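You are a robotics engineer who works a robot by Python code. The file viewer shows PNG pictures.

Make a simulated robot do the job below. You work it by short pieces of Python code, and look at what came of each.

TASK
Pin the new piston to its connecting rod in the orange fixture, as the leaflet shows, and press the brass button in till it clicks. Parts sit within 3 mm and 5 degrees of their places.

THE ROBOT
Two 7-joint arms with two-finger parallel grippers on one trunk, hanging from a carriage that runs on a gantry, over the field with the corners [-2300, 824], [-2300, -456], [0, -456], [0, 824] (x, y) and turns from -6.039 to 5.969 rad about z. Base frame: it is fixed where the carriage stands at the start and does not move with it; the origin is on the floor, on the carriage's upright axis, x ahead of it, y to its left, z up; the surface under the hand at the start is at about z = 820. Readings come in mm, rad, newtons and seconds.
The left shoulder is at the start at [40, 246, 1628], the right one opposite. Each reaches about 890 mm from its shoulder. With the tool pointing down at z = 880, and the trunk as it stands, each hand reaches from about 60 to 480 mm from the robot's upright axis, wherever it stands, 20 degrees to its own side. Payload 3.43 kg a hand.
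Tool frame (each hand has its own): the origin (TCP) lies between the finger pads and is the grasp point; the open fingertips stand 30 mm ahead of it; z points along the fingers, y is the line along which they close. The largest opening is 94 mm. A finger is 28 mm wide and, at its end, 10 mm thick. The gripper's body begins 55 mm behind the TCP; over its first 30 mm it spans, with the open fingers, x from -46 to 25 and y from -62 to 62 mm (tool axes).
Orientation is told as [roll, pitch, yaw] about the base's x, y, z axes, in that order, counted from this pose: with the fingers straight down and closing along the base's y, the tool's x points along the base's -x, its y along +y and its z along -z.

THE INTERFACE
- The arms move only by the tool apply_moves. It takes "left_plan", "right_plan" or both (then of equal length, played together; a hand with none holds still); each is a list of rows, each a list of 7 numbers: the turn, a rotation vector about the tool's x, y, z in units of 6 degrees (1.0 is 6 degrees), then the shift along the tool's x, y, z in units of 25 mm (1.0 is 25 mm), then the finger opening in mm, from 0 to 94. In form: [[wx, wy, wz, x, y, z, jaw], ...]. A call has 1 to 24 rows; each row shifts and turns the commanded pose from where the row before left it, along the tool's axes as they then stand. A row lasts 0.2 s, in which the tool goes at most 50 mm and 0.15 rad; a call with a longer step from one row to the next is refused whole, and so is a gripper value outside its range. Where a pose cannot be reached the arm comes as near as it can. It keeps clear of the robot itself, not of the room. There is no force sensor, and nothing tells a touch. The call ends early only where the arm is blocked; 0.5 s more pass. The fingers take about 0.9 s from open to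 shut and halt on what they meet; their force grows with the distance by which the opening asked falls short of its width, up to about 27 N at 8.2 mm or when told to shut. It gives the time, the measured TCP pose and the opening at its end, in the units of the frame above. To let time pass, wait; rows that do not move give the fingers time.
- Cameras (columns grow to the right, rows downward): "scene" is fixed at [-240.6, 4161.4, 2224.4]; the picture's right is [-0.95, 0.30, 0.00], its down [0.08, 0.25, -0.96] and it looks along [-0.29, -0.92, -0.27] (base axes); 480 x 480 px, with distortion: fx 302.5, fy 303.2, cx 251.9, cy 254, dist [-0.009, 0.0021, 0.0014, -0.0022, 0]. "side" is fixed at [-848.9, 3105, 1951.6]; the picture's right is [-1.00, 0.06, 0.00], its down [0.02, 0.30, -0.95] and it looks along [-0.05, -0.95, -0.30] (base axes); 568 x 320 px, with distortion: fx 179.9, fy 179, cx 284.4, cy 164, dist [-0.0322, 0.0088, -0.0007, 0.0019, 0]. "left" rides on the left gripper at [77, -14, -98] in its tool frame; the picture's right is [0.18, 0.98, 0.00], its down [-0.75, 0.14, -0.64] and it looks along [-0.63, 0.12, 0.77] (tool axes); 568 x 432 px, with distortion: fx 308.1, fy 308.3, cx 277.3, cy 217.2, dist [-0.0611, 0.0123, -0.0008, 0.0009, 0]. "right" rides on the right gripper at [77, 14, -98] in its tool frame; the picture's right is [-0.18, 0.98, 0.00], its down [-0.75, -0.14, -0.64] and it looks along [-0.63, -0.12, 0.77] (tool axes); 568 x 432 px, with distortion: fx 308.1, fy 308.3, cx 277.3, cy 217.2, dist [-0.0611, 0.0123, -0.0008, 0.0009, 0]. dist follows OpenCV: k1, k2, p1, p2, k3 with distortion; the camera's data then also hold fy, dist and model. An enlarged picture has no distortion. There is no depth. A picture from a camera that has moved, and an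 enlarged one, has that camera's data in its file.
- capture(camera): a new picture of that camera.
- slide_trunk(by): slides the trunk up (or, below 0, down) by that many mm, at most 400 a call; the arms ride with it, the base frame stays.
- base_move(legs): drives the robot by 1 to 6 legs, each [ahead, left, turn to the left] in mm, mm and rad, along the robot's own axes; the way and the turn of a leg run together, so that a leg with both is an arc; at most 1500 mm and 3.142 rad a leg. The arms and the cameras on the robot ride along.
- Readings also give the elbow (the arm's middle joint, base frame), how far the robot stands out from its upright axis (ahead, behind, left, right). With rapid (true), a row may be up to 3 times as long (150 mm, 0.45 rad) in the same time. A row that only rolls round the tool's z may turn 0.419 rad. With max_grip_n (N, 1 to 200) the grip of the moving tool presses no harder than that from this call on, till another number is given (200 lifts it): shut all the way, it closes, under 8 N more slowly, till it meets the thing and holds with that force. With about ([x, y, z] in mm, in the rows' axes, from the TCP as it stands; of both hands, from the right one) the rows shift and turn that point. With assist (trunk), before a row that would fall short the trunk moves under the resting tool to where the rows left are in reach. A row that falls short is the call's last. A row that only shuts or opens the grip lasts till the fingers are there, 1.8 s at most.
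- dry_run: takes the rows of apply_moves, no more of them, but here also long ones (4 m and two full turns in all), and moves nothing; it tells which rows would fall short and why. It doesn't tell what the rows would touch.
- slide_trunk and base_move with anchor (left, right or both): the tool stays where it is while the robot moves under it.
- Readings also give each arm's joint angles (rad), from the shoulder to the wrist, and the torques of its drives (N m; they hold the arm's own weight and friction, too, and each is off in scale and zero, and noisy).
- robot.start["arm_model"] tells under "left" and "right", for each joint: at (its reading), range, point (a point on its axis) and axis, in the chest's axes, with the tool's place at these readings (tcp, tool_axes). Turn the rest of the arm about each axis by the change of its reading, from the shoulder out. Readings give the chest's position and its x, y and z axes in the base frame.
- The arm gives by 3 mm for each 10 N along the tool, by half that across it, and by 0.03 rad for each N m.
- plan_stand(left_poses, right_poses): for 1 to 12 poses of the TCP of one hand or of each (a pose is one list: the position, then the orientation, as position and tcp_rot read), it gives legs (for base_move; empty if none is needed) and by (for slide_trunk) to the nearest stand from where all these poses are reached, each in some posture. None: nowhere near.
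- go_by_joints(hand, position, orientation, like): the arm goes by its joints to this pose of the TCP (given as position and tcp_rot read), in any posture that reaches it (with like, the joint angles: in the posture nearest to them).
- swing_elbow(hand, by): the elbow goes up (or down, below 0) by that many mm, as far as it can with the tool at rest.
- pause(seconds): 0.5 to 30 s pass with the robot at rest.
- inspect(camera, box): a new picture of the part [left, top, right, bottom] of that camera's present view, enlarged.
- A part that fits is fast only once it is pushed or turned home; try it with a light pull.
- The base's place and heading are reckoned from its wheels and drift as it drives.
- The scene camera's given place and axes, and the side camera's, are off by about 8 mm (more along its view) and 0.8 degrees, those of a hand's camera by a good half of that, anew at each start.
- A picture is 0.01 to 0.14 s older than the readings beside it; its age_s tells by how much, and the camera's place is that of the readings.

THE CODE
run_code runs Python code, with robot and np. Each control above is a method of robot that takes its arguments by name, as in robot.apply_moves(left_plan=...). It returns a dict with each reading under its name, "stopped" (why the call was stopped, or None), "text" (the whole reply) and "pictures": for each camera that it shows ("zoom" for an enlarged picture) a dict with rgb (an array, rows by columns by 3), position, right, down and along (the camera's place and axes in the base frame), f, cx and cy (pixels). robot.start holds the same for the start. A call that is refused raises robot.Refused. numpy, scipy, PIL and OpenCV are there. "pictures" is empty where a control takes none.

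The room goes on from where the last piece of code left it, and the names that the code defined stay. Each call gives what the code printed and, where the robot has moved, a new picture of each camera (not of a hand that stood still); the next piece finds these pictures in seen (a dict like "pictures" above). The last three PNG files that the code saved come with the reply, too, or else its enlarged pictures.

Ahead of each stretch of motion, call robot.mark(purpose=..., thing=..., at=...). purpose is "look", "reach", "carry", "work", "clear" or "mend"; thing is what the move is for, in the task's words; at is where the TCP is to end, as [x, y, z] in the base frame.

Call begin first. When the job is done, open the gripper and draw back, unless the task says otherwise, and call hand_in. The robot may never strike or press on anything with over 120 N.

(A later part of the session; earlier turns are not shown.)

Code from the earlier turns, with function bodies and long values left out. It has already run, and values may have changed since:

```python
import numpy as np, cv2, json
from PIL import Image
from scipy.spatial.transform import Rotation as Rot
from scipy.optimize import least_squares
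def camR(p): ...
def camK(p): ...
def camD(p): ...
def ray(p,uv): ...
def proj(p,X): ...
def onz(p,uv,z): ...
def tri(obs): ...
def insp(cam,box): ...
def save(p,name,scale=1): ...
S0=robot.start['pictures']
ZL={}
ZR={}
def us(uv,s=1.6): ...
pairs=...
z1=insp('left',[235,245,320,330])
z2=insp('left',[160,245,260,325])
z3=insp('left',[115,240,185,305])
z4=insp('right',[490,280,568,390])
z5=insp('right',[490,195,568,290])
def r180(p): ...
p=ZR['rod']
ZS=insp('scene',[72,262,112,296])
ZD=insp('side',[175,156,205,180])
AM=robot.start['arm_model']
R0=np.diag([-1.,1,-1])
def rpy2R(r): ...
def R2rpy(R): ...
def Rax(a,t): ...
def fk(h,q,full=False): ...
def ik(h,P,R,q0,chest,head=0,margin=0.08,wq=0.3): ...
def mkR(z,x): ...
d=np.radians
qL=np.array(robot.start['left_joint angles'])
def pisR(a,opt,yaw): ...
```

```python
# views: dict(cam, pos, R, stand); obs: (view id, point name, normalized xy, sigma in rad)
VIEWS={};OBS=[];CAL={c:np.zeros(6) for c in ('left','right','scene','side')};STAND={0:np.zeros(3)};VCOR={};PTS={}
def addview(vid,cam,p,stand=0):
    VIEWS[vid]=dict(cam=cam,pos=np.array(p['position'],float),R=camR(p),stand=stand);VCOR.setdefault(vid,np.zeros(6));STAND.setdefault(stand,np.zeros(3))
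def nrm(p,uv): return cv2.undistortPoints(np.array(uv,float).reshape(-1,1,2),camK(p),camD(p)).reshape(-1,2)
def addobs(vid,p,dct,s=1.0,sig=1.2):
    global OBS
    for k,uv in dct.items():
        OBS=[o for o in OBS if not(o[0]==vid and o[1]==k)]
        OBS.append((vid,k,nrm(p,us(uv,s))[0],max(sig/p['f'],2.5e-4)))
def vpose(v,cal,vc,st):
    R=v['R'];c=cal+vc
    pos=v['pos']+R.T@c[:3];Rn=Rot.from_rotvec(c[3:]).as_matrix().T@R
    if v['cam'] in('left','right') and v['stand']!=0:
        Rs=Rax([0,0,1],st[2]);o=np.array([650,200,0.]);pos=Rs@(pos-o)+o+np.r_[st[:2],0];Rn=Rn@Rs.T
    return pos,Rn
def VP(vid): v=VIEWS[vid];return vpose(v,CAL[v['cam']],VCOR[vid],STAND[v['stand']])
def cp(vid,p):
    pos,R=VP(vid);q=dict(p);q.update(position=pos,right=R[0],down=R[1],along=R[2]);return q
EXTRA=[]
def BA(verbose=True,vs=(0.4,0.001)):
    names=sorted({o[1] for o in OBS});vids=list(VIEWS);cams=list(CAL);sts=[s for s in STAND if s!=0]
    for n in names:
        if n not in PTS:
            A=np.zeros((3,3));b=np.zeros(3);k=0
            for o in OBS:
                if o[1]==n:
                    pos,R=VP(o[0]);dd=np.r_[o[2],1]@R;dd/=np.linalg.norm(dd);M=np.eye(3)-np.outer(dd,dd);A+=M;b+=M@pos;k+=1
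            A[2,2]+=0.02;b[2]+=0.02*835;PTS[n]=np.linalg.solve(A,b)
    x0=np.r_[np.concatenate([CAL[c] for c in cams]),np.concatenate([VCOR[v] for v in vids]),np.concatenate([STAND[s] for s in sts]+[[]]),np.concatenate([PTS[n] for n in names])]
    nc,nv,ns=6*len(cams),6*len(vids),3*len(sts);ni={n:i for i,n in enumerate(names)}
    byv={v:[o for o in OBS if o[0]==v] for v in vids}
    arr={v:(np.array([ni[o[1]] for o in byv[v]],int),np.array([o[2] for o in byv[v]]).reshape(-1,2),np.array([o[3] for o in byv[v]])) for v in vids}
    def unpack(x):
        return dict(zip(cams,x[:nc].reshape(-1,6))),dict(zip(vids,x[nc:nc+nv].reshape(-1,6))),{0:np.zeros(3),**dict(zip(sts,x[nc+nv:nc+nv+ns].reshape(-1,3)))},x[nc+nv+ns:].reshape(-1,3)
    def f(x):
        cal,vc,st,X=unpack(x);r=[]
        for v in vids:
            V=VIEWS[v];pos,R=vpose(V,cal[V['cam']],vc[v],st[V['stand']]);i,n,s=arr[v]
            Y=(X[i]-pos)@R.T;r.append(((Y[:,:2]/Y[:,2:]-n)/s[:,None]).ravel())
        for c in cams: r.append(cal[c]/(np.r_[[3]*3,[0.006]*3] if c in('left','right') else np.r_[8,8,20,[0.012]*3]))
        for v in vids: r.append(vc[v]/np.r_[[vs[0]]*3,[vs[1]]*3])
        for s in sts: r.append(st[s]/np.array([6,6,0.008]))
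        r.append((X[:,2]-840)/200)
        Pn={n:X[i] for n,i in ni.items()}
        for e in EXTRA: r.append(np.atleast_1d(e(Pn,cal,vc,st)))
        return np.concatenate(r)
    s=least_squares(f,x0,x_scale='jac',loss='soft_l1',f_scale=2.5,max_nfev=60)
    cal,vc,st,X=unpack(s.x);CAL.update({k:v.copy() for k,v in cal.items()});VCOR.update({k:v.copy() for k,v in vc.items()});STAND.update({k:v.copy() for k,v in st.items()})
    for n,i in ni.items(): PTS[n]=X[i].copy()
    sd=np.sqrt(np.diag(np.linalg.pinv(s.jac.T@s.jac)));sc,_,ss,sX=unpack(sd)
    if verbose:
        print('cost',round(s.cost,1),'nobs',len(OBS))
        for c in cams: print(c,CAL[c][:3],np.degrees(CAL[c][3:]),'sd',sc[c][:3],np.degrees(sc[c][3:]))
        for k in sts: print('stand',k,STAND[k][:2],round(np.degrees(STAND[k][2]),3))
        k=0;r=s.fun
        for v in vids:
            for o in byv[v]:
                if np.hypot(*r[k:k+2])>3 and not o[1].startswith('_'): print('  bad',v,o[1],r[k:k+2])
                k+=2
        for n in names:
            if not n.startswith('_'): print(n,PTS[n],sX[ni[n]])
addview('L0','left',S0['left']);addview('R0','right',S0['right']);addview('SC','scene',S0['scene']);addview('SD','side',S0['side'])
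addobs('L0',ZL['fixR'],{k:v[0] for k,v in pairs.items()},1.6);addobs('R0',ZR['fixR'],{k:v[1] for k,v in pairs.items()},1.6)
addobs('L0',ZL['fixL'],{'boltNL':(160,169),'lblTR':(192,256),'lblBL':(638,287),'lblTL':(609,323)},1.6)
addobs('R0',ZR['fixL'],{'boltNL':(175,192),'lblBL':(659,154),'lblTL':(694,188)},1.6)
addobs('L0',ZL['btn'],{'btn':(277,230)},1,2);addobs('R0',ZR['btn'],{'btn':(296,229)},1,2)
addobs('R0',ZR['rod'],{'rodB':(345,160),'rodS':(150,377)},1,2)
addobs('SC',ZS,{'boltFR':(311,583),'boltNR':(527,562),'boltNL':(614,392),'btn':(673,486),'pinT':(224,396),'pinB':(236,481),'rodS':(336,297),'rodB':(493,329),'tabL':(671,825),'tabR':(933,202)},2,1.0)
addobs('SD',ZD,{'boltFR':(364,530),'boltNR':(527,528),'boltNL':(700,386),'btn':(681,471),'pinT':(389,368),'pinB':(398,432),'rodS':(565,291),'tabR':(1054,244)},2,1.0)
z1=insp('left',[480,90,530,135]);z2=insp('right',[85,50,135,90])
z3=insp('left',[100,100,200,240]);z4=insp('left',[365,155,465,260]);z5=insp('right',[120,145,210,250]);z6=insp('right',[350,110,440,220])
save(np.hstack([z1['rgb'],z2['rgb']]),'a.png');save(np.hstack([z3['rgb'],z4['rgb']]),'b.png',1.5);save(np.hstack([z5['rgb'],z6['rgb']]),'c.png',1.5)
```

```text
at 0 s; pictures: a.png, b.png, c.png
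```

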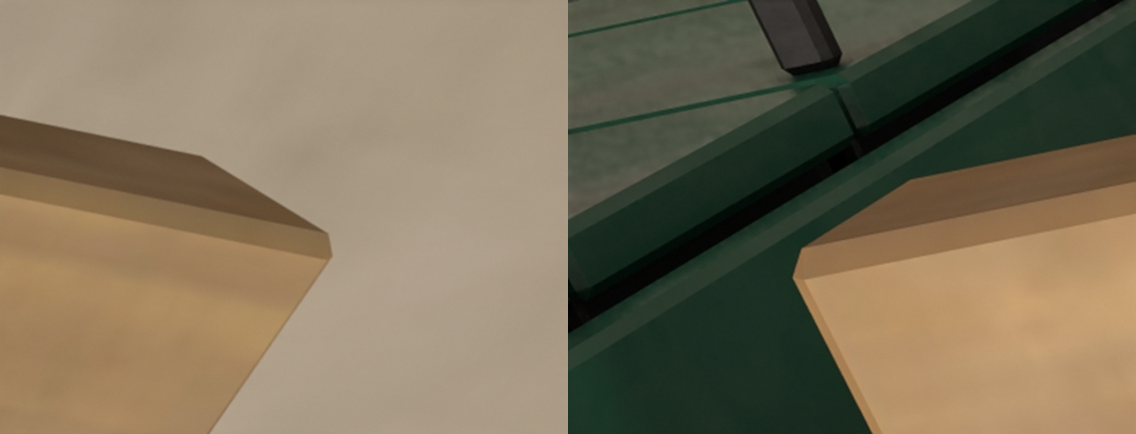

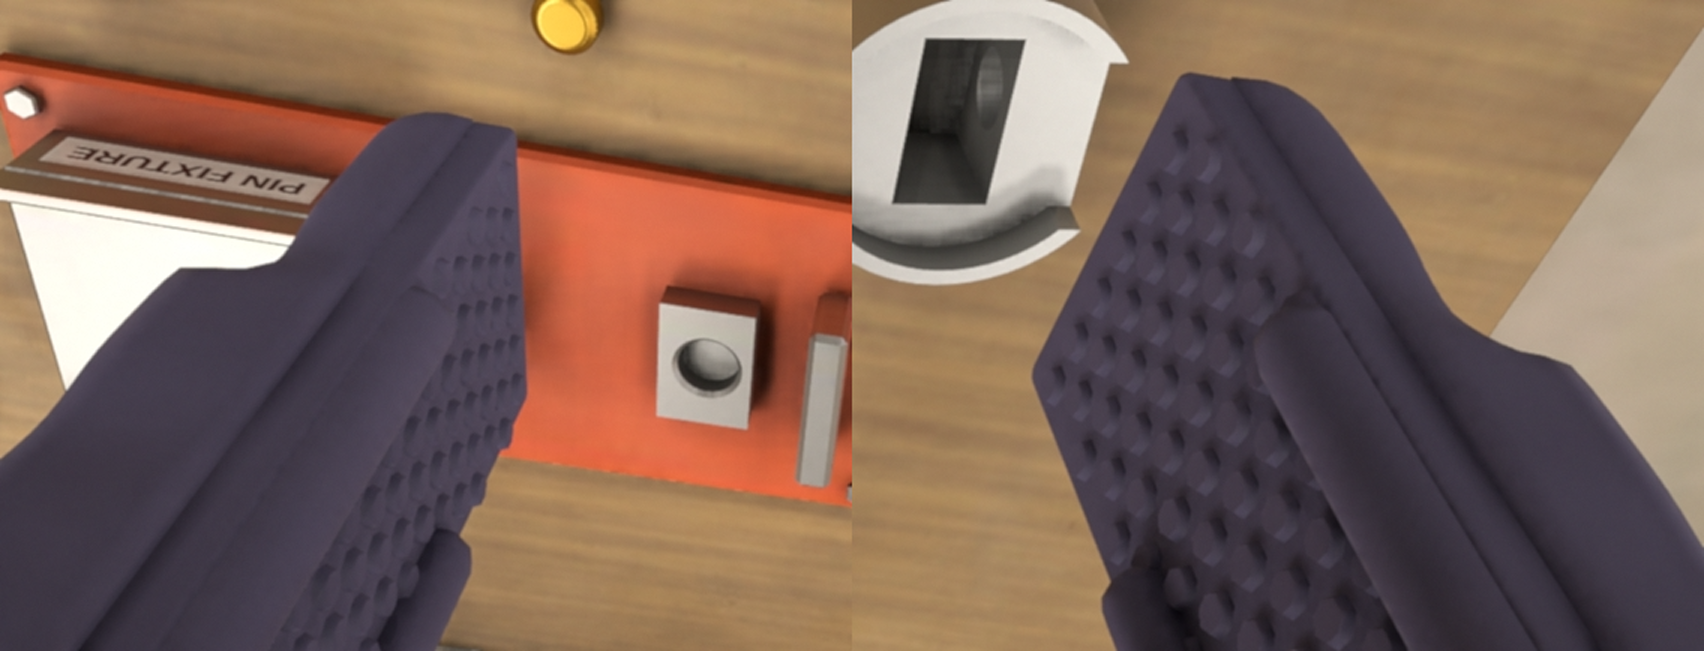

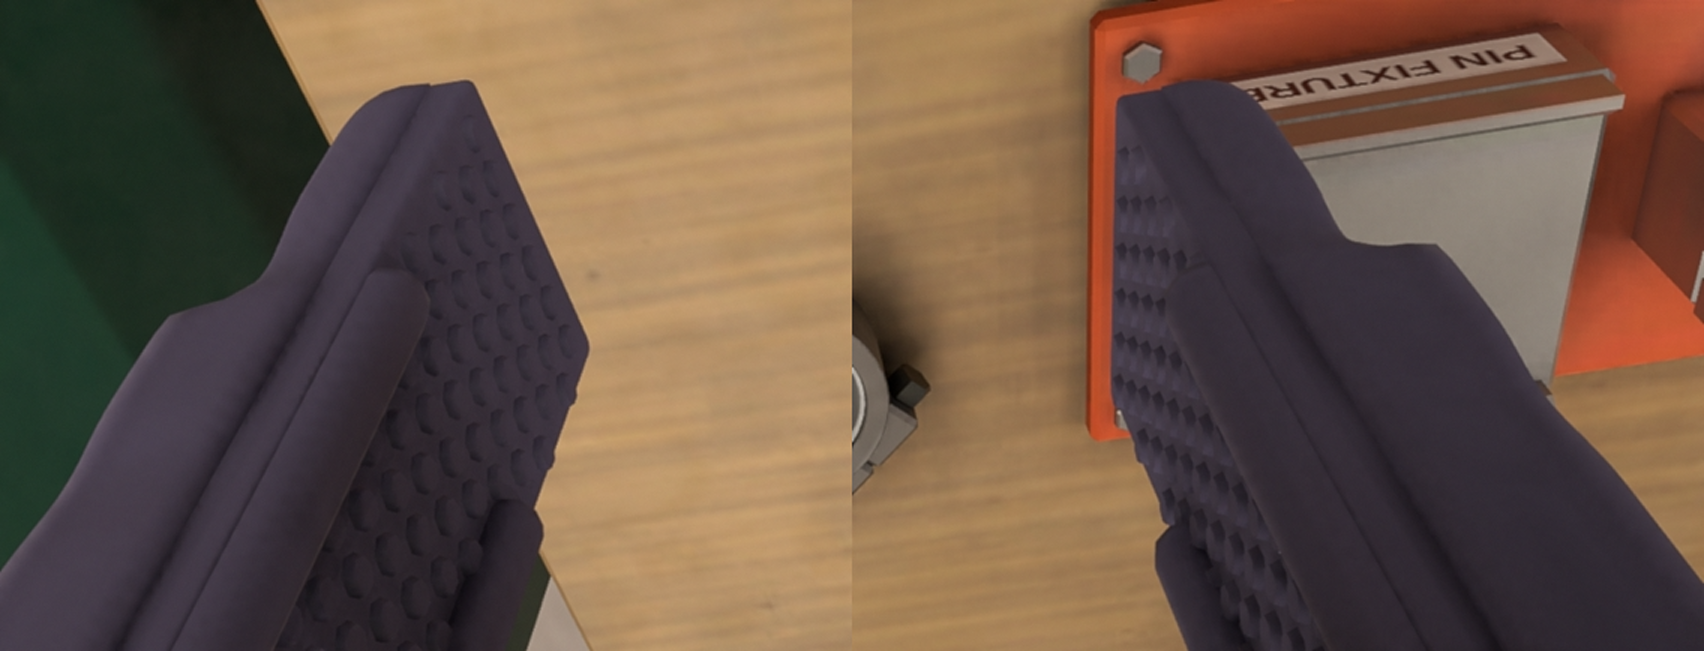

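```python
addobs('L0',z1,{'tabL':(328,259)},1,6);addobs('R0',z2,{'tabR':(804-568,279)},1,6)
def mountR(sg):
    al=np.array([-0.631,sg*0.1193,0.7665]);rt=np.array([sg*0.1858,0.9826,0]);al/=np.linalg.norm(al);rt-=al*(al@rt);rt/=np.linalg.norm(rt)
    return np.array([rt,np.cross(al,rt),al])
MNT={'left':dict(cam='left',pos=np.array([76.6,-14.3,-97.9]),R=mountR(1),stand=0),'right':dict(cam='right',pos=np.array([76.6,14.3,-97.9]),R=mountR(-1),stand=0)}
FT={'left':[(nrm(z3,us((516,128),1.5))[0],1,-1),(nrm(z3,us((527,395),1.5))[0],-1,-1),(nrm(z4,us((329,73),1.5))[0],1,1),(nrm(z4,us((179,377),1.5))[0],-1,1)],
'right':[(nrm(z5,us((473,80),1.5))[0],1,-1),(nrm(z5,us((590,349),1.5))[0],-1,-1),(nrm(z6,us((265,97),1.5))[0],1,1),(nrm(z6,us((259,385),1.5))[0],-1,1)]}
for h in FT:
    for n,sx,sy in FT[h]:
        dd=np.r_[n,1]@MNT[h]['R'];print(h,sx,sy,MNT[h]['pos']+dd*(30-MNT[h]['pos'][2])/dd[2])
FD=np.array([14,47.5,30.])
def fingres(Pn,cal,vc,st,ret=False):
    rows=[];A=[];b=[]
    for h in FT:
        pos,R=vpose(MNT[h],cal[h],np.zeros(6),None)
        for n,sx,sy in FT[h]:
            for k in (0,1):
                w=(R[k]-n[k]*R[2])/0.25
                A.append(w*np.array([sx,sy,1]));b.append(w@pos)
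    A=np.vstack([A,np.diag([1/1.,1/1.5,1/1.])]);b=np.r_[b,FD*np.array([1,1/1.5,1])]
    x=np.linalg.lstsq(A,b,rcond=None)[0]
    return (x,A@x-b) if ret else A@x-b
EXTRA[:]=[fingres,lambda P,*a:np.array([P['boltNL'][2]-P['boltNR'][2],P['boltFR'][2]-P['boltNR'][2],(P['tabL'][2]-P['tabR'][2])/4,(P['tabL'][2]-P['pinB'][2])/6,*(P['pinT']-P['pinB'])[:2]/4])/0.3]
BA();print(fingres(PTS,CAL,0,0,True))
```

```text
left 1 -1 [ 13.59 -50.97  30.  ]
left -1 -1 [-17.5  -51.01  30.  ]
left 1 1 [13.61 57.54 30.  ]
left -1 1 [-17.81  58.04  30.  ]
right 1 -1 [ 16.49 -47.4   30.  ]
right -1 -1 [ -9.54 -47.97  30.  ]
right 1 1 [15.32 43.1  30.  ]
right -1 1 [-10.14  42.66  30.  ]
cost 24.6 nobs 49
left [-2.46 -3.31 15.24] [ 0.39 -0.07  0.07] sd [0.47 0.85 2.69] [0.23 0.17 0.1 ]
right [ 1.15  2.51 -8.2 ] [-0.4   0.75 -0.41] sd [0.47 0.94 3.11] [0.23 0.15 0.1 ]
scene [-5.86 -1.88 -9.56] [-0.96 -0.41 -0.36] sd [ 7.36  6.79 14.54] [0.14 0.11 0.25]
side [-0.93  2.23 -7.35] [-0.33  0.15 -0.32] sd [ 7.25  7.19 12.69] [0.14 0.14 0.26]
boltFR [691.84 259.54 832.77] [2.36 1.1  3.19]
boltNL [590.97  -1.47 832.83] [2.06 0.76 3.18]
boltNR [591.3  259.91 832.8 ] [2.1  1.04 3.18]
btn [538.74 157.11 831.61] [2.   0.77 3.14]
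hole [641.14 204.61 841.43] [2.2  0.93 3.24]
lblBL [597.27  87.59 836.94] [2.08 0.75 3.19]
lblTL [597.55  87.75 852.26] [2.05 0.73 3.15]
lblTR [604.68   4.59 840.  ] [114.77 128.19 200.  ]
pinB [768.25  52.64 821.05] [2.79 4.44 3.46]
pinT [767.61  52.42 868.39] [2.8  4.48 3.54]
rodB [665.1  -96.67 843.88] [2.41 1.04 3.46]
rodS [ 762.54 -190.66  840.32] [2.68 1.47 3.55]
seatFL [663.27 188.56 842.15] [2.25 0.93 3.26]
seatFR [663.46 219.1  841.8 ] [2.27 0.98 3.27]
seatNL [619.44 188.45 841.34] [2.15 0.87 3.21]
seatNR [619.42 219.14 841.43] [2.16 0.93 3.22]
stopF [670.88 244.39 857.92] [2.28 1.02 3.24]
stopN [613.48 243.9  858.55] [2.13 0.94 3.17]
tabL [473.09 613.79 820.37] [2.09 2.72 3.1 ]
tabR [ 472.96 -342.82  820.19] [2.12 1.95 3.31]
(array([13.77, 48.22, 29.86]), array([-0.05,  0.28,  0.06,  0.45,  0.33,  0.06, -0.45, -0.71, -0.52,  0.24,  0.32, -0.84,  0.04, -0.19,  0.18,  0.71, -0.23,  0.48, -0.14]))
at 0 s; pictures: none, as the robot has not moved
```

```python
import inspect as _i
ZS2=insp('scene',[84,280,104,296]);ZD2=insp('side',[180,171,194,181])
addobs('L0',ZL['pis'],{'skNL':(290,319),'skNR':(668,323),'skFR':(604,546),'skFL':(252,542),'slNL':(399,292),'slNR':(532,294),'slFR':(480,512),'slFL':(356,510)},1.6)
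save(ZS2,'a.png',1.6);save(ZD2,'b.png',1.6)
p=cp('L0',ZL['pis'])
for z in (872,878,884):
    Q=np.array([onz(p,us(u),z) for u in [(290,319),(668,323),(604,546),(252,542),(500,233),(420,618)]]);print(z,Q.mean(0),np.linalg.norm(Q[0]-Q[2]),np.linalg.norm(Q[1]-Q[3]),np.linalg.norm(Q[0]-Q[1]),np.degrees(np.arctan2(*(Q[0]-Q[1])[:2]*[1,-1])))
Q=np.array([onz(p,us(u),820) for u in [(420,85),(300,112),(215,190),(186,280),(520,112)]]);print(Q)
```

```text
872 [581.21 422.72 872.  ] 77.73744020642148 77.58839561761435 63.30246525549631 9.780132010595596
878 [577.85 420.03 878.  ] 76.45819255633495 76.31160064592167 62.26075961523151 9.780132010595532
884 [574.49 417.33 884.  ] 75.17894490624847 75.03480567422905 61.219053974966656 9.780132010595471
[[541.53 413.34 820.  ]
 [550.35 393.94 820.  ]
 [567.85 383.54 820.  ]
 [586.66 383.77 820.  ]
 [543.16 432.86 820.  ]]
at 0 s; pictures: a.png, b.png
```

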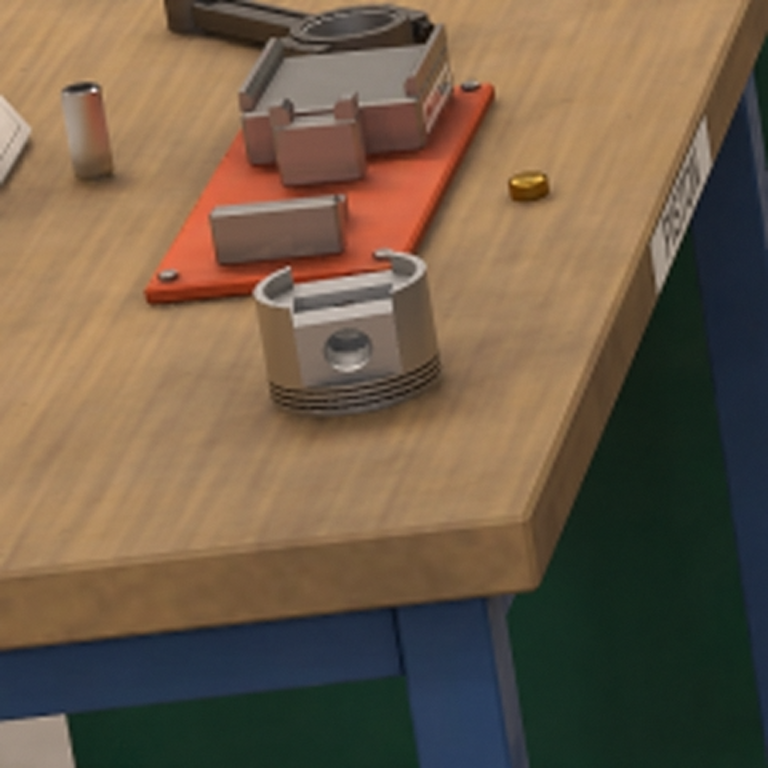

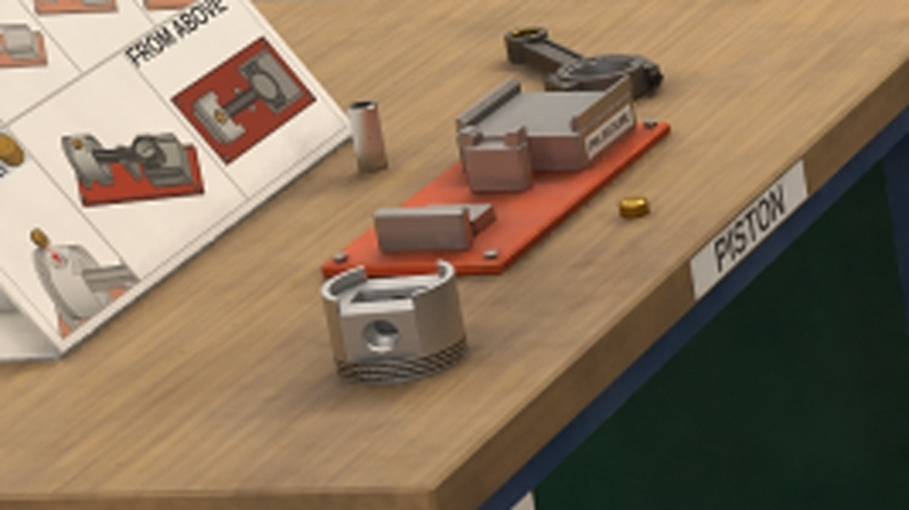

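```python
def yawtilt(yaw,tilt): return Rax([0,0,1],d(yaw))@Rax([0,1,0],-d(tilt))@R0
print(yawtilt(0,20)[:,2])
def reach(h,P,R,ch,hd,margin=0.1):
    best=None
    for q0 in ([0.9,0,0,0.8,0,-1.6,0],[0.9,0.1,-0.7,0.8,0,-1.6,1.5],[0.9,0.1,0.7,0.8,0,-1.6,-1.5]):
        q,e,el=ik(h,P,R,np.array(q0,float),np.array(ch,float),hd,margin=margin,wq=0.1)
        if best is None or e<best[1]: best=(q,e,el)
        if e<0.5: break
    return best
Rp,Rq=pisR(55,'B',9.8)
keys=[('left',[578,420,850],Rp),('left',[641,206,873],Rq),('left',[641,206,930],Rq),
('right',[700,-130,850],yawtilt(-44,15)),('right',[641,60,880],yawtilt(90,15)),('right',[641,110,880],yawtilt(90,15)),
('right',[768,52,880],yawtilt(20,20)),('right',[641,205,950],yawtilt(90,20)),('right',[539,157,855],yawtilt(60,0)),('right',[641,205,935],yawtilt(90,0)),
('left',[768,52,880],yawtilt(-20,25)),('left',[641,205,950],yawtilt(-90,25)),('left',[539,157,855],yawtilt(-60,0)),('left',[641,205,935],yawtilt(-90,0))]
import time;t0=time.time()
for hd in (-0.15,0,0.2,0.4):
  for by in (-50,30,120):
    for z in (1200,1280):
        print(hd,by,z,[int(reach(h,P_,R_,[0,by,z],hd)[1]) for h,P_,R_ in keys])
print(time.time()-t0)
```

```text
[ 0.34  0.   -0.94]
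-0.15 -50 1200 [16, 32, 58, 14, 51, 73, 91, 106, 88, 147, 0, 0, 38, 50]
-0.15 -50 1280 [0, 0, 20, 28, 61, 83, 103, 112, 93, 151, 0, 0, 0, 10]
-0.15 30 1200 [35, 22, 68, 0, 30, 39, 59, 66, 47, 107, 0, 54, 36, 48]
-0.15 30 1280 [0, 0, 17, 10, 33, 53, 71, 72, 52, 110, 0, 18, 0, 9]
-0.15 120 1200 [55, 0, 22, 0, 0, 12, 28, 26, 26, 67, 0, 37, 30, 41]
-0.15 120 1280 [28, 0, 0, 3, 0, 16, 43, 33, 13, 71, 8, 0, 0, 1]
0 -50 1200 [0, 5, 39, 0, 22, 36, 50, 68, 55, 112, 0, 23, 31, 33]
0 -50 1280 [6, 0, 0, 0, 26, 49, 64, 75, 60, 116, 0, 7, 0, 0]
0 30 1200 [7, 0, 5, 0, 0, 6, 18, 28, 14, 73, 0, 28, 28, 30]
0 30 1280 [0, 0, 0, 0, 0, 10, 34, 34, 21, 77, 13, 0, 0, 0]
0 120 1200 [31, 0, 15, 0, 0, 0, 0, 1, 6, 38, 25, 20, 19, 19]
0 120 1280 [6, 1, 0, 0, 0, 0, 13, 1, 0, 33, 40, 0, 0, 0]
0.2 -50 1200 [9, 0, 0, 0, 0, 0, 3, 28, 28, 68, 22, 0, 16, 0]
0.2 -50 1280 [32, 1, 0, 0, 0, 0, 20, 30, 16, 66, 38, 0, 0, 0]
0.2 30 1200 [0, 0, 0, 0, 0, 0, 0, 0, 5, 19, 46, 0, 11, 0]
0.2 30 1280 [5, 15, 3, 0, 0, 0, 0, 0, 0, 17, 59, 0, 0, 0]
0.2 120 1200 [0, 36, 32, 0, 8, 0, 0, 1, 24, 0, 79, 0, 3, 15]
0.2 120 1280 [0, 46, 38, 0, 0, 0, 0, 0, 0, 0, 91, 0, 0, 11]
0.4 -50 1200 [40, 26, 21, 0, 0, 0, 0, 0, 2, 0, 77, 5, 0, 10]
0.4 -50 1280 [61, 40, 29, 0, 0, 0, 0, 0, 0, 3, 90, 15, 0, 15]
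0.4 30 1200 [14, 52, 49, 0, 9, 0, 0, 0, 23, 8, 99, 20, 19, 44]
0.4 30 1280 [36, 61, 54, 0, 0, 0, 0, 0, 0, 0, 111, 24, 7, 40]
0.4 120 1200 [0, 90, 89, 0, 26, 17, 0, 23, 36, 39, 132, 24, 30, 64]
0.4 120 1280 [13, 95, 91, 0, 0, 0, 0, 0, 0, 0, 144, 33, 36, 69]
29.35638117790222
at 0 s; pictures: none, as the robot has not moved
```

```python
Rp,Rq=pisR(60,'B',9.8)
gp=np.array([578,420,852.])-8*Rp[:,2]; gq=np.array([641,205,872.5])-8*Rq[:,2]
keys=[('left',gp,Rp),('left',gp+[0,0,70],Rp),('left',gq,Rq),('left',gq+[0,0,50],Rq),
('right',[700,-130,850],yawtilt(-44,10)),('right',[641,60,880],yawtilt(90,10)),('right',[641,110,880],yawtilt(90,10)),
('right',[768,52,880],yawtilt(20,20)),('right',[641,190,950],yawtilt(90,20)),
('left',[539,157,855],yawtilt(-70,0)),('left',[641,205,935],yawtilt(-90,0))]
for hd in (0.12,0.16,0.2):
  for by in (20,45):
    for z in (1220,1260):
        print(hd,by,z,[int(reach(h,P_,R_,[0,by,z],hd)[1]) for h,P_,R_ in keys])
```

```text
0.12 20 1220 [0, 12, 0, 0, 0, 0, 0, 0, 6, 9, 2]
0.12 20 1260 [0, 0, 0, 0, 0, 0, 0, 8, 6, 0, 0]
0.12 45 1220 [0, 16, 0, 0, 0, 0, 0, 0, 0, 7, 0]
0.12 45 1260 [0, 0, 0, 0, 0, 0, 0, 2, 0, 0, 0]
0.16 20 1220 [0, 4, 0, 0, 0, 0, 0, 0, 0, 5, 0]
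0.16 20 1260 [2, 0, 0, 0, 0, 0, 0, 1, 0, 0, 0]
0.16 45 1220 [0, 7, 0, 0, 0, 0, 0, 0, 0, 3, 0]
0.16 45 1260 [0, 0, 1, 0, 0, 0, 0, 0, 0, 0, 0]
0.2 20 1220 [0, 0, 0, 0, 0, 0, 0, 0, 0, 2, 0]
0.2 20 1260 [8, 0, 3, 0, 0, 0, 0, 0, 0, 0, 0]
0.2 45 1220 [0, 0, 4, 0, 0, 0, 0, 0, 0, 0, 0]
0.2 45 1260 [0, 0, 10, 2, 0, 0, 0, 0, 0, 0, 0]
at 0 s; pictures: none, as the robot has not moved
```

```python
LAST={}
def show(r):
    LAST.update({k:v for k,v in r.items() if k!='pictures'})
    print('t',r['clock'],'stopped',r['stopped'],'base',r.get('robot x, y, heading'),'chest',r.get('chest position'))
    for h in('left','right'):
        print(' ',h,r[h+'_position'],np.degrees(r[h+'_tcp_rot']),'jaw',r[h+'_grip_width'],'q',r[h+'_joint angles'],'elb',r[h+'_elbow'])
    return r
def meas(h,r=None):
    r=r or LAST;return np.array(r[h+'_position'],float),rpy2R(r[h+'_tcp_rot'])
robot.mark(purpose='reach',thing='piston',at=[577,427,856])
r=show(robot.base_move(legs=[[2,42,0.16]]));print(r['text'])
r=show(robot.slide_trunk(by=-140))
```

```text
t 1.3 stopped None base [-4.9, 43.7, 0.162] chest [-2.3, 41.9, 1627.5]
  left [393.3, 382.7, 1150.3] [0.06 0.   9.11] jaw 94.0 q [0.084, -0.101, 0.257, 1.728, -0.515, -1.813, 0.255] elb [56.5, 274.2, 1295.6]
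  right [491.4, 0.5, 1133.3] [0.   0.   9.05] jaw 94.1 q [0.187, -0.058, -0.264, 1.524, -0.038, -1.719, 0.309] elb [160.5, -152.5, 1302.7]
clock: 1.3
left_position: [393.3, 382.7, 1150.3]
left_tcp_rot: [0.001, 0.0, 0.159]
left_grip_width: 94.0
left_joint angles: [0.084, -0.101, 0.257, 1.728, -0.515, -1.813, 0.255]
left_joint torques: [10.62, 0.61, -2.99, 7.95, -0.01, 0.2, 0.0]
left_elbow: [56.5, 274.2, 1295.6]
right_position: [491.4, 0.5, 1133.3]
right_tcp_rot: [0.0, 0.0, 0.158]
right_grip_width: 94.1
right_joint angles: [0.187, -0.058, -0.264, 1.524, -0.038, -1.719, 0.309]
right_joint torques: [11.9, -3.03, 0.54, 8.24, -0.05, 0.11, 0.1]
right_elbow: [160.5, -152.5, 1302.7]
trunk travel left (down, up): [-781.0, 0.0]
robot x, y, heading: [-4.9, 43.7, 0.162]
stands out: [529.0, 94.0, 341.0, 307.0]
chest position: [-2.3, 41.9, 1627.5]
chest axes: [[0.9874, 0.1583, 0.0], [-0.1583, 0.9874, 0.0002], [0.0001, -0.0002, 1.0]]
t 3.5 stopped None base [-4.8, 43.9, 0.162] chest [-2.6, 42.6, 1487.4]
  left [394.0, 383.3, 1012.6] [0.06 0.   9.11] jaw 94.0 q [0.084, -0.103, 0.26, 1.728, -0.525, -1.815, 0.26] elb [59.0, 275.6, 1154.3]
  right [490.9, 0.9, 994.6] [0.   0.   9.17] jaw 94.1 q [0.185, -0.058, -0.264, 1.527, -0.038, -1.721, 0.307] elb [162.9, -153.5, 1161.6]
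at 4 s; pictures: scene, right, left, side
```

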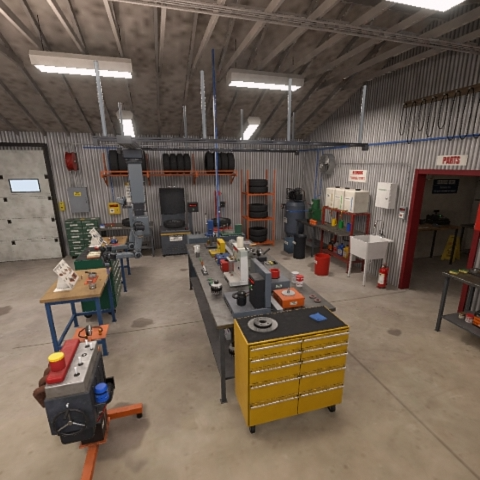

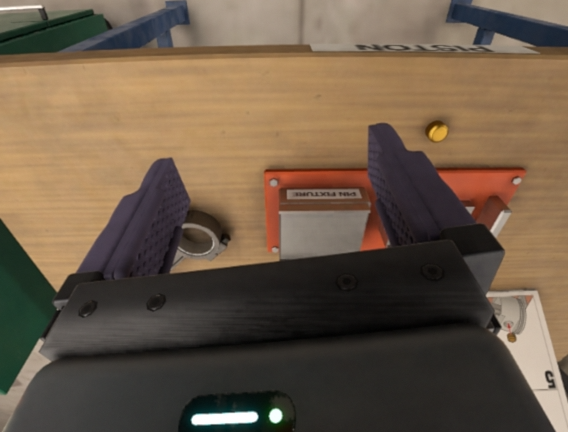

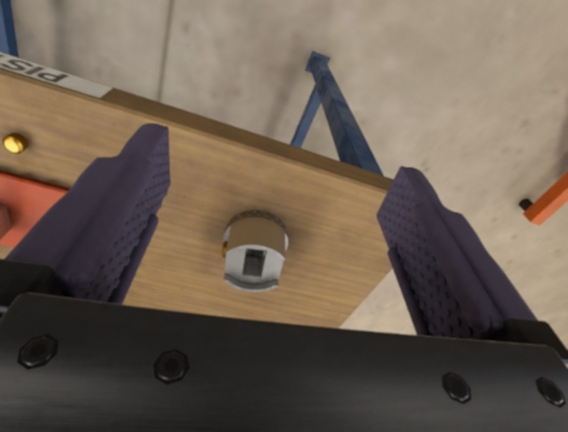

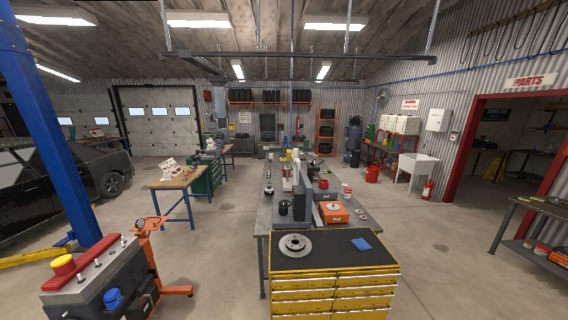

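```python
VIEWS['L0']['stand']=1;VIEWS['R0']['stand']=1;STAND[1]=np.zeros(3)
S1=dict(seen);addview('L1','left',seen['left']);addview('R1','right',seen['right'])
def grid(ps,name,s=1.0,cols=2):
    ims=[cv2.resize(p['rgb'] if isinstance(p,dict) else p,None,fx=s,fy=s,interpolation=cv2.INTER_CUBIC) for p in ps]
    while len(ims)%cols: ims.append(np.zeros_like(ims[0]))
    Image.fromarray(np.vstack([np.hstack(ims[i:i+cols]) for i in range(0,len(ims),cols)])).save(name)
Z={}
Z['L1p']=insp('left',[205,205,305,295]);Z['L1b']=insp('left',[0,115,70,180]);Z['R1f']=insp('right',[255,160,395,265]);Z['R1g']=insp('right',[410,110,540,245])
save(Z['L1p'],'a.png',1.6);save(Z['R1f'],'b.png',1.6);grid([Z['L1b'],Z['R1g']],'c.png',1.6)
```

```text
at 4 s; pictures: a.png, b.png, c.png
```

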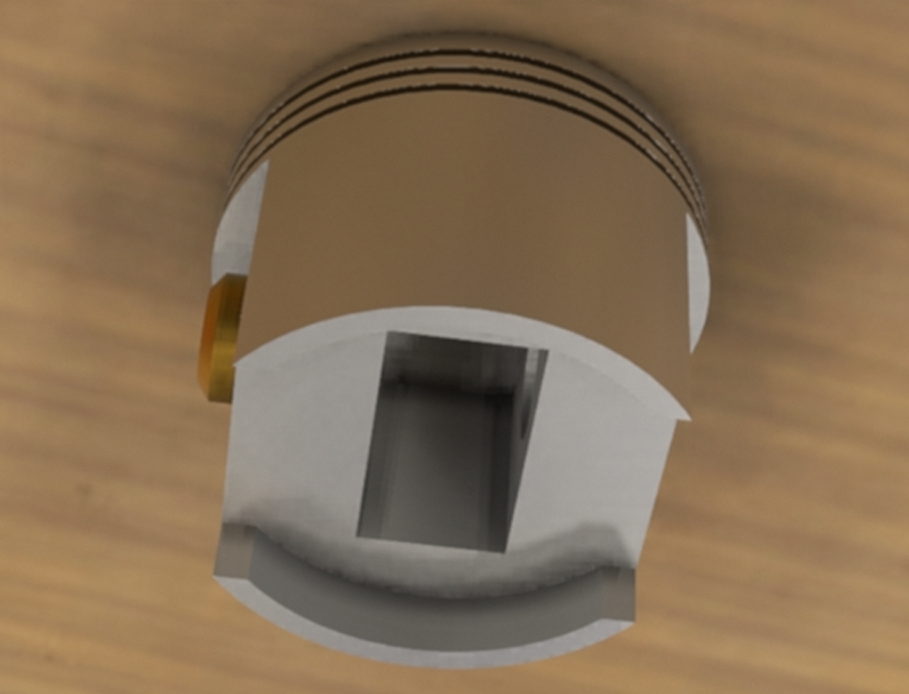

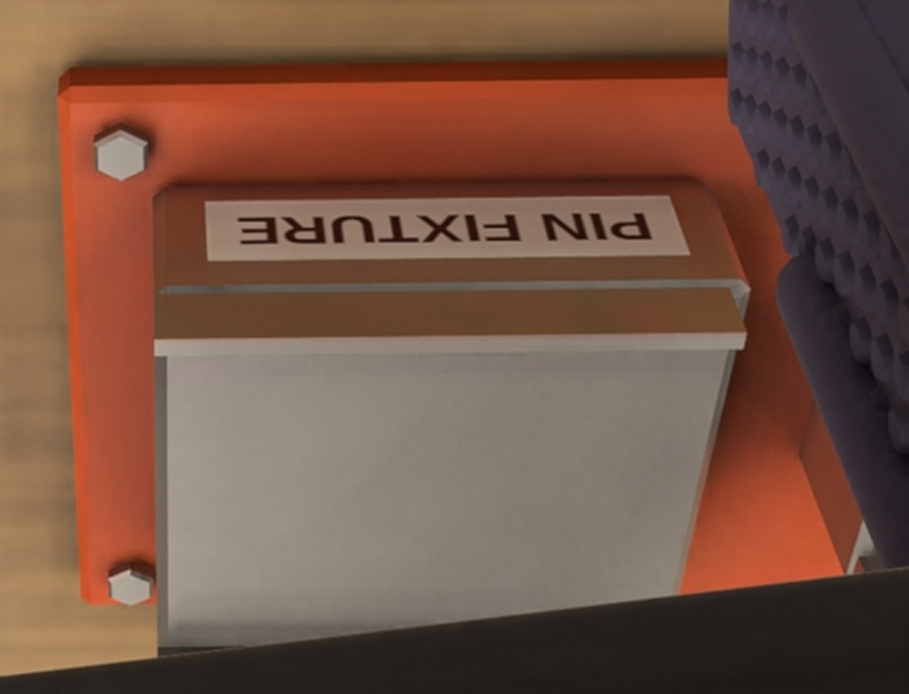

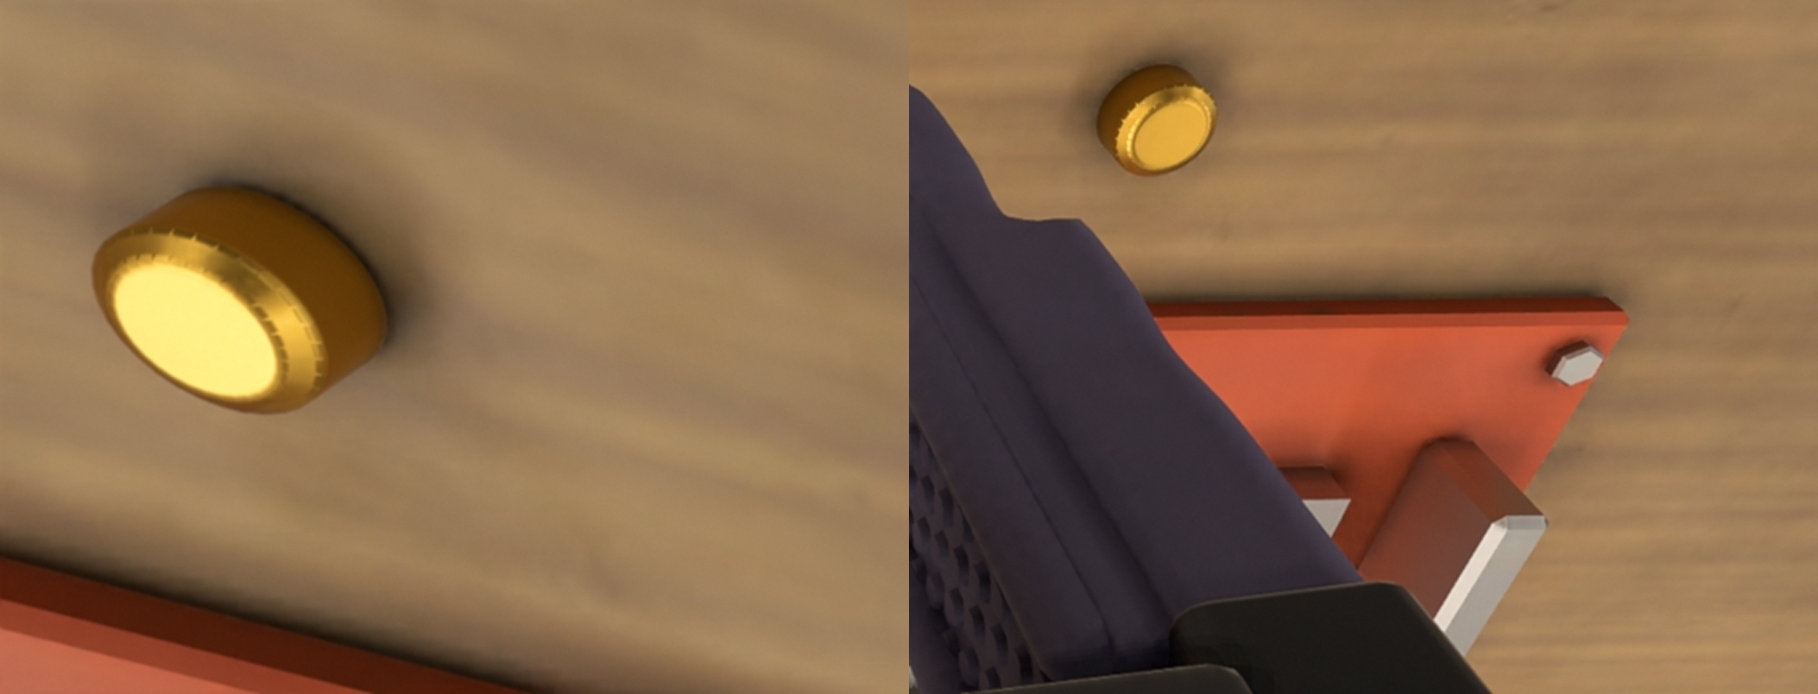

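```python
addobs('L1',Z['L1p'],{'skNL':(233,366),'skNR':(691,420),'skFR':(635,621),'skFL':(214,574),'slNL':(387,331),'slNR':(549,350),'slFR':(506,553),'slFL':(357,535)},1.6)
addobs('L1',Z['L1b'],{'btn':(196,331)},1.6,2)
addobs('R1',Z['R1f'],{'boltNL':(121,156),'boltFL':(130,587),'lblBL':(668,195),'lblTL':(690,255),'lblTR':(208,261),'lblBR':(205,201),'railNLo':(744,333),'railNRo':(154,340)},1.6)
addobs('R1',Z['R1g'],{'btn':(1174-909,134),'boltNR':(1580-909,367),'seatNR':(1351-909,499),'stopN':(1525-909,529)},1.6)
addobs('L0',ZL['fixL'],{'lblBR':(235,221),'railNRo':(86,294)},1.6);addobs('R0',ZR['fixL'],{'railNLo':(764,230)},1.6)
src=BA.__code__
def BA2(verbose=True): return BA(verbose,vs=(0.8,0.001))
EXTRA.append(lambda P,*a:np.array([P['skNL'][2]-P['skNR'][2],P['skNL'][2]-P['skFR'][2],P['skNL'][2]-P['skFL'][2],P['boltFL'][2]-P['boltNL'][2]])/0.3)
BA2()
from scipy.interpolate import CubicSpline, PchipInterpolator
from scipy.spatial.transform import RotationSpline, Slerp
def path(p0,R0_,wps,j0,vmax=38,wmax=0.125,n=None):
    """smooth path through waypoints [(p,R,jaw)], eased; returns list of poses"""
    ps=[np.array(p0,float)]+[np.array(w[0],float) for w in wps];Rs=[R0_]+[w[1] for w in wps];js=[j0]+[w[2] for w in wps]
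    L=[0]
    for i in range(1,len(ps)):
        L.append(L[-1]+max(np.linalg.norm(ps[i]-ps[i-1])/vmax,Rot.from_matrix(Rs[i]@Rs[i-1].T).magnitude()/wmax,1e-3))
    L=np.array(L);fp=PchipInterpolator(L,np.array(ps));fr=Slerp(L,Rot.from_matrix(np.array(Rs)))
    if n is None: n=int(np.ceil(L[-1]))+2
    w=np.ones(n)
    if n>=4: w[0]=0.5;w[-1]=0.35;w[-2]=0.75
    s=np.minimum(np.cumsum(w)/w.sum()*L[-1],L[-1])
    return [(fp(t),fr(t).as_matrix(),float(np.interp(t,L,js))) for t in s]
def rows(p,R,poses):
    out=[]
    for q,Q,j in poses:
        out.append([*(Rot.from_matrix(R.T@Q).as_rotvec()/d(6)),*(R.T@(q-p)/25),j]);p,R=q,Q
    return [[float(v) for v in r] for r in out]
CMD={h:(*meas(h),94.) for h in('left','right')}
def go(left=None,right=None,dry=False,vmax=38,wmax=0.125,n=None,**kw):
    W={h:w for h,w in(('left',left),('right',right)) if w}
    if n is None: n=max(len(path(CMD[h][0],CMD[h][1],w,CMD[h][2],vmax,wmax)) for h,w in W.items())
    PP={h:path(CMD[h][0],CMD[h][1],w,CMD[h][2],vmax,wmax,n) for h,w in W.items()}
    A={h+'_plan':rows(CMD[h][0],CMD[h][1],PP[h]) for h in W}
    print('rows',n,'max step',[(round(max(np.linalg.norm(r[3:6]) for r in a)*25,1),round(max(np.linalg.norm(r[:3]) for r in a)*d(6),3)) for a in A.values()])
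    if dry: r=robot.dry_run(**A);print(r['text']);return r
    r=show(robot.apply_moves(**A,**kw))
    for h in W:
        CMD[h]=PP[h][-1];p,R=meas(h,r);print('  err',h,p-CMD[h][0],np.degrees(Rot.from_matrix(R@CMD[h][1].T).as_rotvec()))
    if r['stopped']: print(r['text'])
    return r
```

```text
cost 28.4 nobs 81
left [-2.22 -3.52 15.65] [ 0.32 -0.15  0.07] sd [0.43 0.83 2.59] [0.22 0.15 0.09]
right [ 1.36  2.48 -7.64] [-0.39  0.68 -0.42] sd [0.48 0.93 2.98] [0.23 0.15 0.09]
scene [-5.33 -1.8  -9.14] [-0.96 -0.4  -0.36] sd [ 7.34  6.71 14.2 ] [0.14 0.12 0.25]
side [-0.66  2.43 -6.93] [-0.33  0.17 -0.32] sd [ 7.25  7.19 12.22] [0.14 0.14 0.26]
stand 1 [-1.56 -0.91] 0.04
boltFL [690.19  -2.56 832.16] [2.32 1.01 3.02]
boltFR [690.77 258.27 832.06] [2.16 1.01 3.01]
boltNL [589.87  -2.56 832.16] [1.93 0.85 3.  ]
boltNR [590.22 258.67 832.11] [1.93 0.93 2.99]
btn [537.57 156.06 830.83] [1.82 0.77 2.93]
hole [640.07 203.39 840.7 ] [2.05 0.9  3.07]
lblBL [596.26  86.28 836.02] [1.94 0.79 3.03]
lblBR [596.42  11.17 835.81] [2.02 0.86 3.13]
lblTL [596.55  86.49 851.55] [1.93 0.78 2.99]
lblTR [596.62  11.22 851.57] [2.01 0.84 3.08]
pinB [767.26  51.09 820.21] [2.62 4.45 3.3 ]
pinT [766.62  50.88 867.58] [2.64 4.5  3.38]
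railNLo [596.45  90.23 871.33] [2.14 1.01 3.29]
railNRo [596.98   2.62 870.45] [2.01 0.84 3.03]
rodB [664.05 -98.03 843.18] [2.29 1.25 3.3 ]
rodS [ 761.5  -192.12  839.6 ] [2.53 1.65 3.38]
seatFL [662.21 187.33 841.42] [2.09 0.9  3.09]
seatFR [662.4  217.87 841.07] [2.11 0.94 3.09]
seatNL [618.36 187.24 840.61] [1.99 0.86 3.04]
seatNR [618.33 217.93 840.64] [2.   0.89 3.03]
skFL [603.48 391.6  877.57] [2.3  1.09 3.17]
skFR [593.09 452.47 877.61] [2.3  1.34 3.18]
skNL [560.08 384.01 877.63] [2.13 1.03 3.17]
skNR [549.44 444.96 877.69] [2.12 1.28 3.18]
slFL [599.75 411.14 867.79] [2.37 1.19 3.3 ]
slFR [596.19 433.13 867.8 ] [2.41 1.3  3.35]
slNL [556.7  403.48 867.98] [2.17 1.12 3.25]
slNR [553.21 425.62 867.56] [2.22 1.23 3.3 ]
stopF [669.81 243.16 857.19] [2.12 0.96 3.07]
stopN [612.44 242.65 857.99] [1.98 0.9  2.99]
tabL [472.16 612.16 819.48] [1.98 2.23 2.94]
tabR [ 471.81 -344.63  819.3 ] [2.15 2.09 3.15]
at 4 s; pictures: none, as the robot has not moved
```

```python
print(yawtilt(-80.1,60).round(2),Rp.round(2))
ch=np.array([-2.6,42.6,1487.]);hd=0.16
for h,P_,R_ in [('left',[565,450,990],yawtilt(-80,20)),('left',[560,450,1000],yawtilt(-70,25)),('left',[575,440,975],yawtilt(-55,25)),('right',[640,-70,990],yawtilt(-15,20)),('right',[660,-80,990],yawtilt(-10,22))]:
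    q=np.array(LAST[h+'_joint angles']);o=[]
    for z in (1487,1400,1320,1255):
        q,e,el=ik(h,P_,R_,q,np.array([-2.6,42.6,z]),hd,margin=0.05);o.append(round(e,1))
    print(h,P_,o,q)
r=go(left=[([570,440,980],yawtilt(-55,25),94)],right=[([660,-80,990],yawtilt(-10,22),70)],dry=True)
```

```text
[[-0.09  0.99  0.15]
 [ 0.49  0.17 -0.85]
 [-0.87  0.   -0.5 ]] [[ 0.09 -0.99  0.15]
 [-0.49 -0.17 -0.85]
 [ 0.87  0.   -0.5 ]]
left [565, 450, 990] [np.float64(0.0), np.float64(0.0), np.float64(4.0), np.float64(36.2)] [ 0.8  -0.05  0.43  1.25  0.   -1.96 -1.81]
left [560, 450, 1000] [np.float64(0.0), np.float64(0.0), np.float64(5.9), np.float64(36.4)] [ 0.78 -0.11  0.52  1.35  0.   -1.96 -1.69]
left [575, 440, 975] [np.float64(0.0), np.float64(0.0), np.float64(0.0), np.float64(1.7)] [ 0.76 -0.13  0.51  1.37 -0.   -1.96 -1.44]
right [640, -70, 990] [np.float64(0.0), np.float64(0.0), np.float64(0.0), np.float64(0.0)] [ 0.6   0.12 -0.29  1.62  0.17 -1.89  0.49]
right [660, -80, 990] [np.float64(0.0), np.float64(0.0), np.float64(0.0), np.float64(0.0)] [ 0.6   0.1  -0.23  1.58  0.11 -1.82  0.4 ]
rows 12 max step [(np.float64(17.7), np.float64(0.113)), (np.float64(17.7), np.float64(0.048))]
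every row is in reach
at 4 s; pictures: scene, side
```

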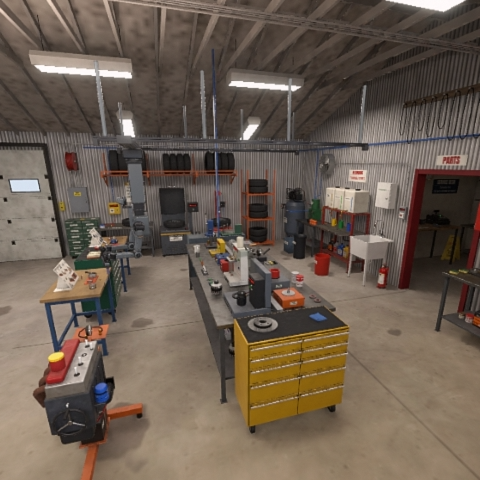

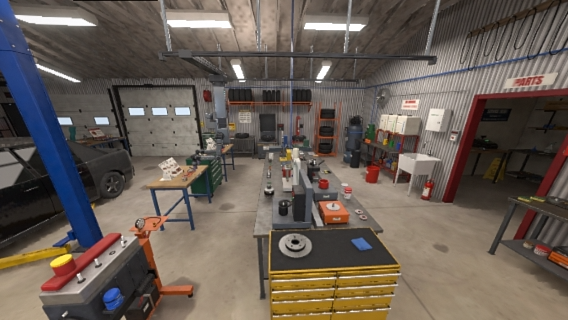

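```python
PL,RL=[575,440,970],yawtilt(75,-25)
q=np.array(LAST['left_joint angles'])
for z in (1487,1400,1320,1260):
    q,e,el=ik('left',PL,RL,q,np.array([-2.6,42.6,z]),0.16,margin=0.05);print(z,round(e,1),q)
```

```text
1487 17.3 [ 0.98  0.13  0.47  0.18 -0.   -1.38  0.82]
1400 0.0 [ 0.91  0.06  0.46  0.57  0.02 -1.74  0.84]
1320 4.2 [ 0.9   0.01  0.44  0.82  0.   -1.96  0.9 ]
1260 0.0 [ 1.26  0.24  0.79  0.13 -1.3  -1.96  2.11]
at 4 s; pictures: none, as the robot has not moved
```

```python
for PL,RL in [([550,420,965],yawtilt(90,-20)),([550,410,960],yawtilt(100,-20)),([545,410,955],yawtilt(100,-25)),([560,420,965],yawtilt(100,-15)),([555,410,965],yawtilt(80,-15)),([570,420,965],yawtilt(70,0)),([570,430,965],yawtilt(70,-8))]:
    q=np.array(LAST['left_joint angles']);o=[]
    for z in (1487,1400,1320,1270):
        q,e,el=ik('left',PL,RL,q,np.array([-2.6,42.6,z]),0.16,margin=0.04);o.append(float(round(e,1)))
    print(PL,RL[:,2],o,q)
```

```text
[550, 420, 965] [-0.   -0.34 -0.94] [0.0, 0.0, 5.9, 32.0] [ 0.71 -0.1   0.39  1.29  0.   -1.97  1.18]
[550, 410, 960] [ 0.06 -0.34 -0.94] [0.0, 0.0, 0.0, 21.7] [ 0.67 -0.13  0.4   1.36  0.   -1.97  1.35]
[545, 410, 955] [ 0.07 -0.42 -0.91] [0.0, 0.0, 0.0, 24.6] [ 0.68 -0.16  0.49  1.36  0.   -1.97  1.3 ]
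[560, 420, 965] [ 0.04 -0.25 -0.97] [0.0, 0.0, 0.0, 16.5] [ 0.7  -0.07  0.32  1.31  0.   -1.97  1.39]
[555, 410, 965] [-0.04 -0.25 -0.97] [0.0, 0.0, 4.8, 31.4] [ 0.71 -0.07  0.28  1.27  0.   -1.97  1.08]
[570, 420, 965] [ 0.  0. -1.] [0.0, 0.0, 0.0, 7.3] [ 0.7   0.04  0.05  1.29  0.   -1.97  1.  ]
[570, 430, 965] [-0.05 -0.13 -0.99] [0.0, 0.0, 0.0, 16.7] [ 0.76  0.01  0.17  1.18  0.   -1.97  0.93]
at 4 s; pictures: none, as the robot has not moved
```

```python
PC=np.array([576.5,418.3,852.]);SEAT=np.array([640.2,203.0,840.8])
for a in (60,56):
  Rp,Rq=yawtilt(99.9,-a),yawtilt(90,90-a)
  gp=PC-8*Rp[:,2]; gq=SEAT+[0,0,31]-8*Rq[:,2]
  keys=[('left',[580,425,950],yawtilt(85,-8)),('left',gp+[-4,25,50],Rp),('left',gp,Rp),('left',gp+[0,0,50],Rp),('left',[620,300,930],yawtilt(95,-10)),('left',gq+[0,0,45],Rq),('left',gq,Rq),('left',gq+[0,-35,70],Rq),
  ('right',[700,-130,850],yawtilt(-44,10)),('right',[641,110,880],yawtilt(90,10)),('right',[768,52,880],yawtilt(20,20))]
  for z in (1487,1300,1280,1260):
    print(a,z,[int(reach(h,P_,R_,[-2.6,42.6,z],0.16,0.04)[1]) for h,P_,R_ in keys])
```

```text
60 1487 [0, 69, 88, 64, 15, 57, 77, 54, 43, 41, 82]
60 1300 [0, 0, 8, 0, 0, 0, 10, 3, 0, 0, 7]
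60 1280 [0, 0, 1, 0, 0, 0, 5, 0, 0, 0, 1]
60 1260 [4, 0, 0, 0, 0, 0, 0, 0, 0, 0, 0]
56 1487 [0, 62, 81, 58, 15, 62, 81, 59, 43, 41, 82]
56 1300 [0, 0, 3, 0, 0, 3, 14, 8, 0, 0, 7]
56 1280 [0, 0, 0, 0, 0, 0, 9, 4, 0, 0, 1]
56 1260 [4, 0, 0, 0, 0, 0, 4, 1, 0, 0, 0]
at 4 s; pictures: none, as the robot has not moved
```

```python
Rp=yawtilt(99.9+12,-60);Rq=Rax([1,0,0],np.pi/2)@Rax([0,0,1],d(-9.9))@Rp
gp=PC-10*Rp[:,2]; gq=SEAT+[0,0,31]-10*Rq[:,2];print(Rq)
keys=[('left',[578,430,950],yawtilt(95,-12)),('left',gp+[-10,25,50],Rp),('left',gp,Rp),('left',gp+[0,0,40],Rp),('left',[625,310,925],yawtilt(100,-10)),('left',gq+[0,0,45],Rq),('left',gq,Rq),('left',gq+[0,-25,60],Rq)]
for z in (1487,1300,1280,1260):
    q=np.array([0.8,0,0.3,1.0,0,-1.8,1.2]);o=[]
    for h,P_,R_ in keys:
        q,e,el=ik(h,P_,R_,q,np.array([-2.6,42.6,z]),0.16,margin=0.04,wq=0.1);o.append((int(e),float(q[3].round(2)),float(q[5].round(2))))
    print(z,o)
r=go(left=[([578,430,950],yawtilt(95,-12),94)],right=[([660,-80,990],yawtilt(-10,22),70)],dry=True)
```

```text
[[ 0.1  -0.98  0.18]
 [-0.87 -0.    0.5 ]
 [-0.49 -0.21 -0.85]]
1487 [(0, 0.41, -1.3), (46, 0.18, -1.29), (69, 0.18, -1.16), (49, 0.18, -1.24), (19, 0.18, -1.04), (37, 0.18, -1.04), (58, 0.18, -0.93), (36, 0.18, -1.08)]
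1300 [(0, 1.13, -1.9), (0, 0.85, -1.89), (0, 0.64, -1.72), (0, 0.84, -1.84), (0, 0.94, -1.72), (0, 0.76, -1.65), (0, 0.58, -1.5), (0, 0.73, -1.67)]
1280 [(0, 1.16, -1.94), (0, 0.92, -1.94), (0, 0.75, -1.79), (0, 0.91, -1.89), (0, 0.98, -1.77), (0, 0.81, -1.7), (0, 0.66, -1.57), (0, 0.78, -1.72)]
1260 [(4, 1.18, -1.97), (3, 0.97, -1.97), (0, 0.84, -1.84), (0, 0.98, -1.94), (0, 1.02, -1.82), (0, 0.89, -1.75), (0, 0.77, -1.64), (0, 0.86, -1.78)]
rows 15 max step [(np.float64(14.7), np.float64(0.111)), (np.float64(13.8), np.float64(0.037))]
every row is in reach
at 4 s; pictures: scene, side
```

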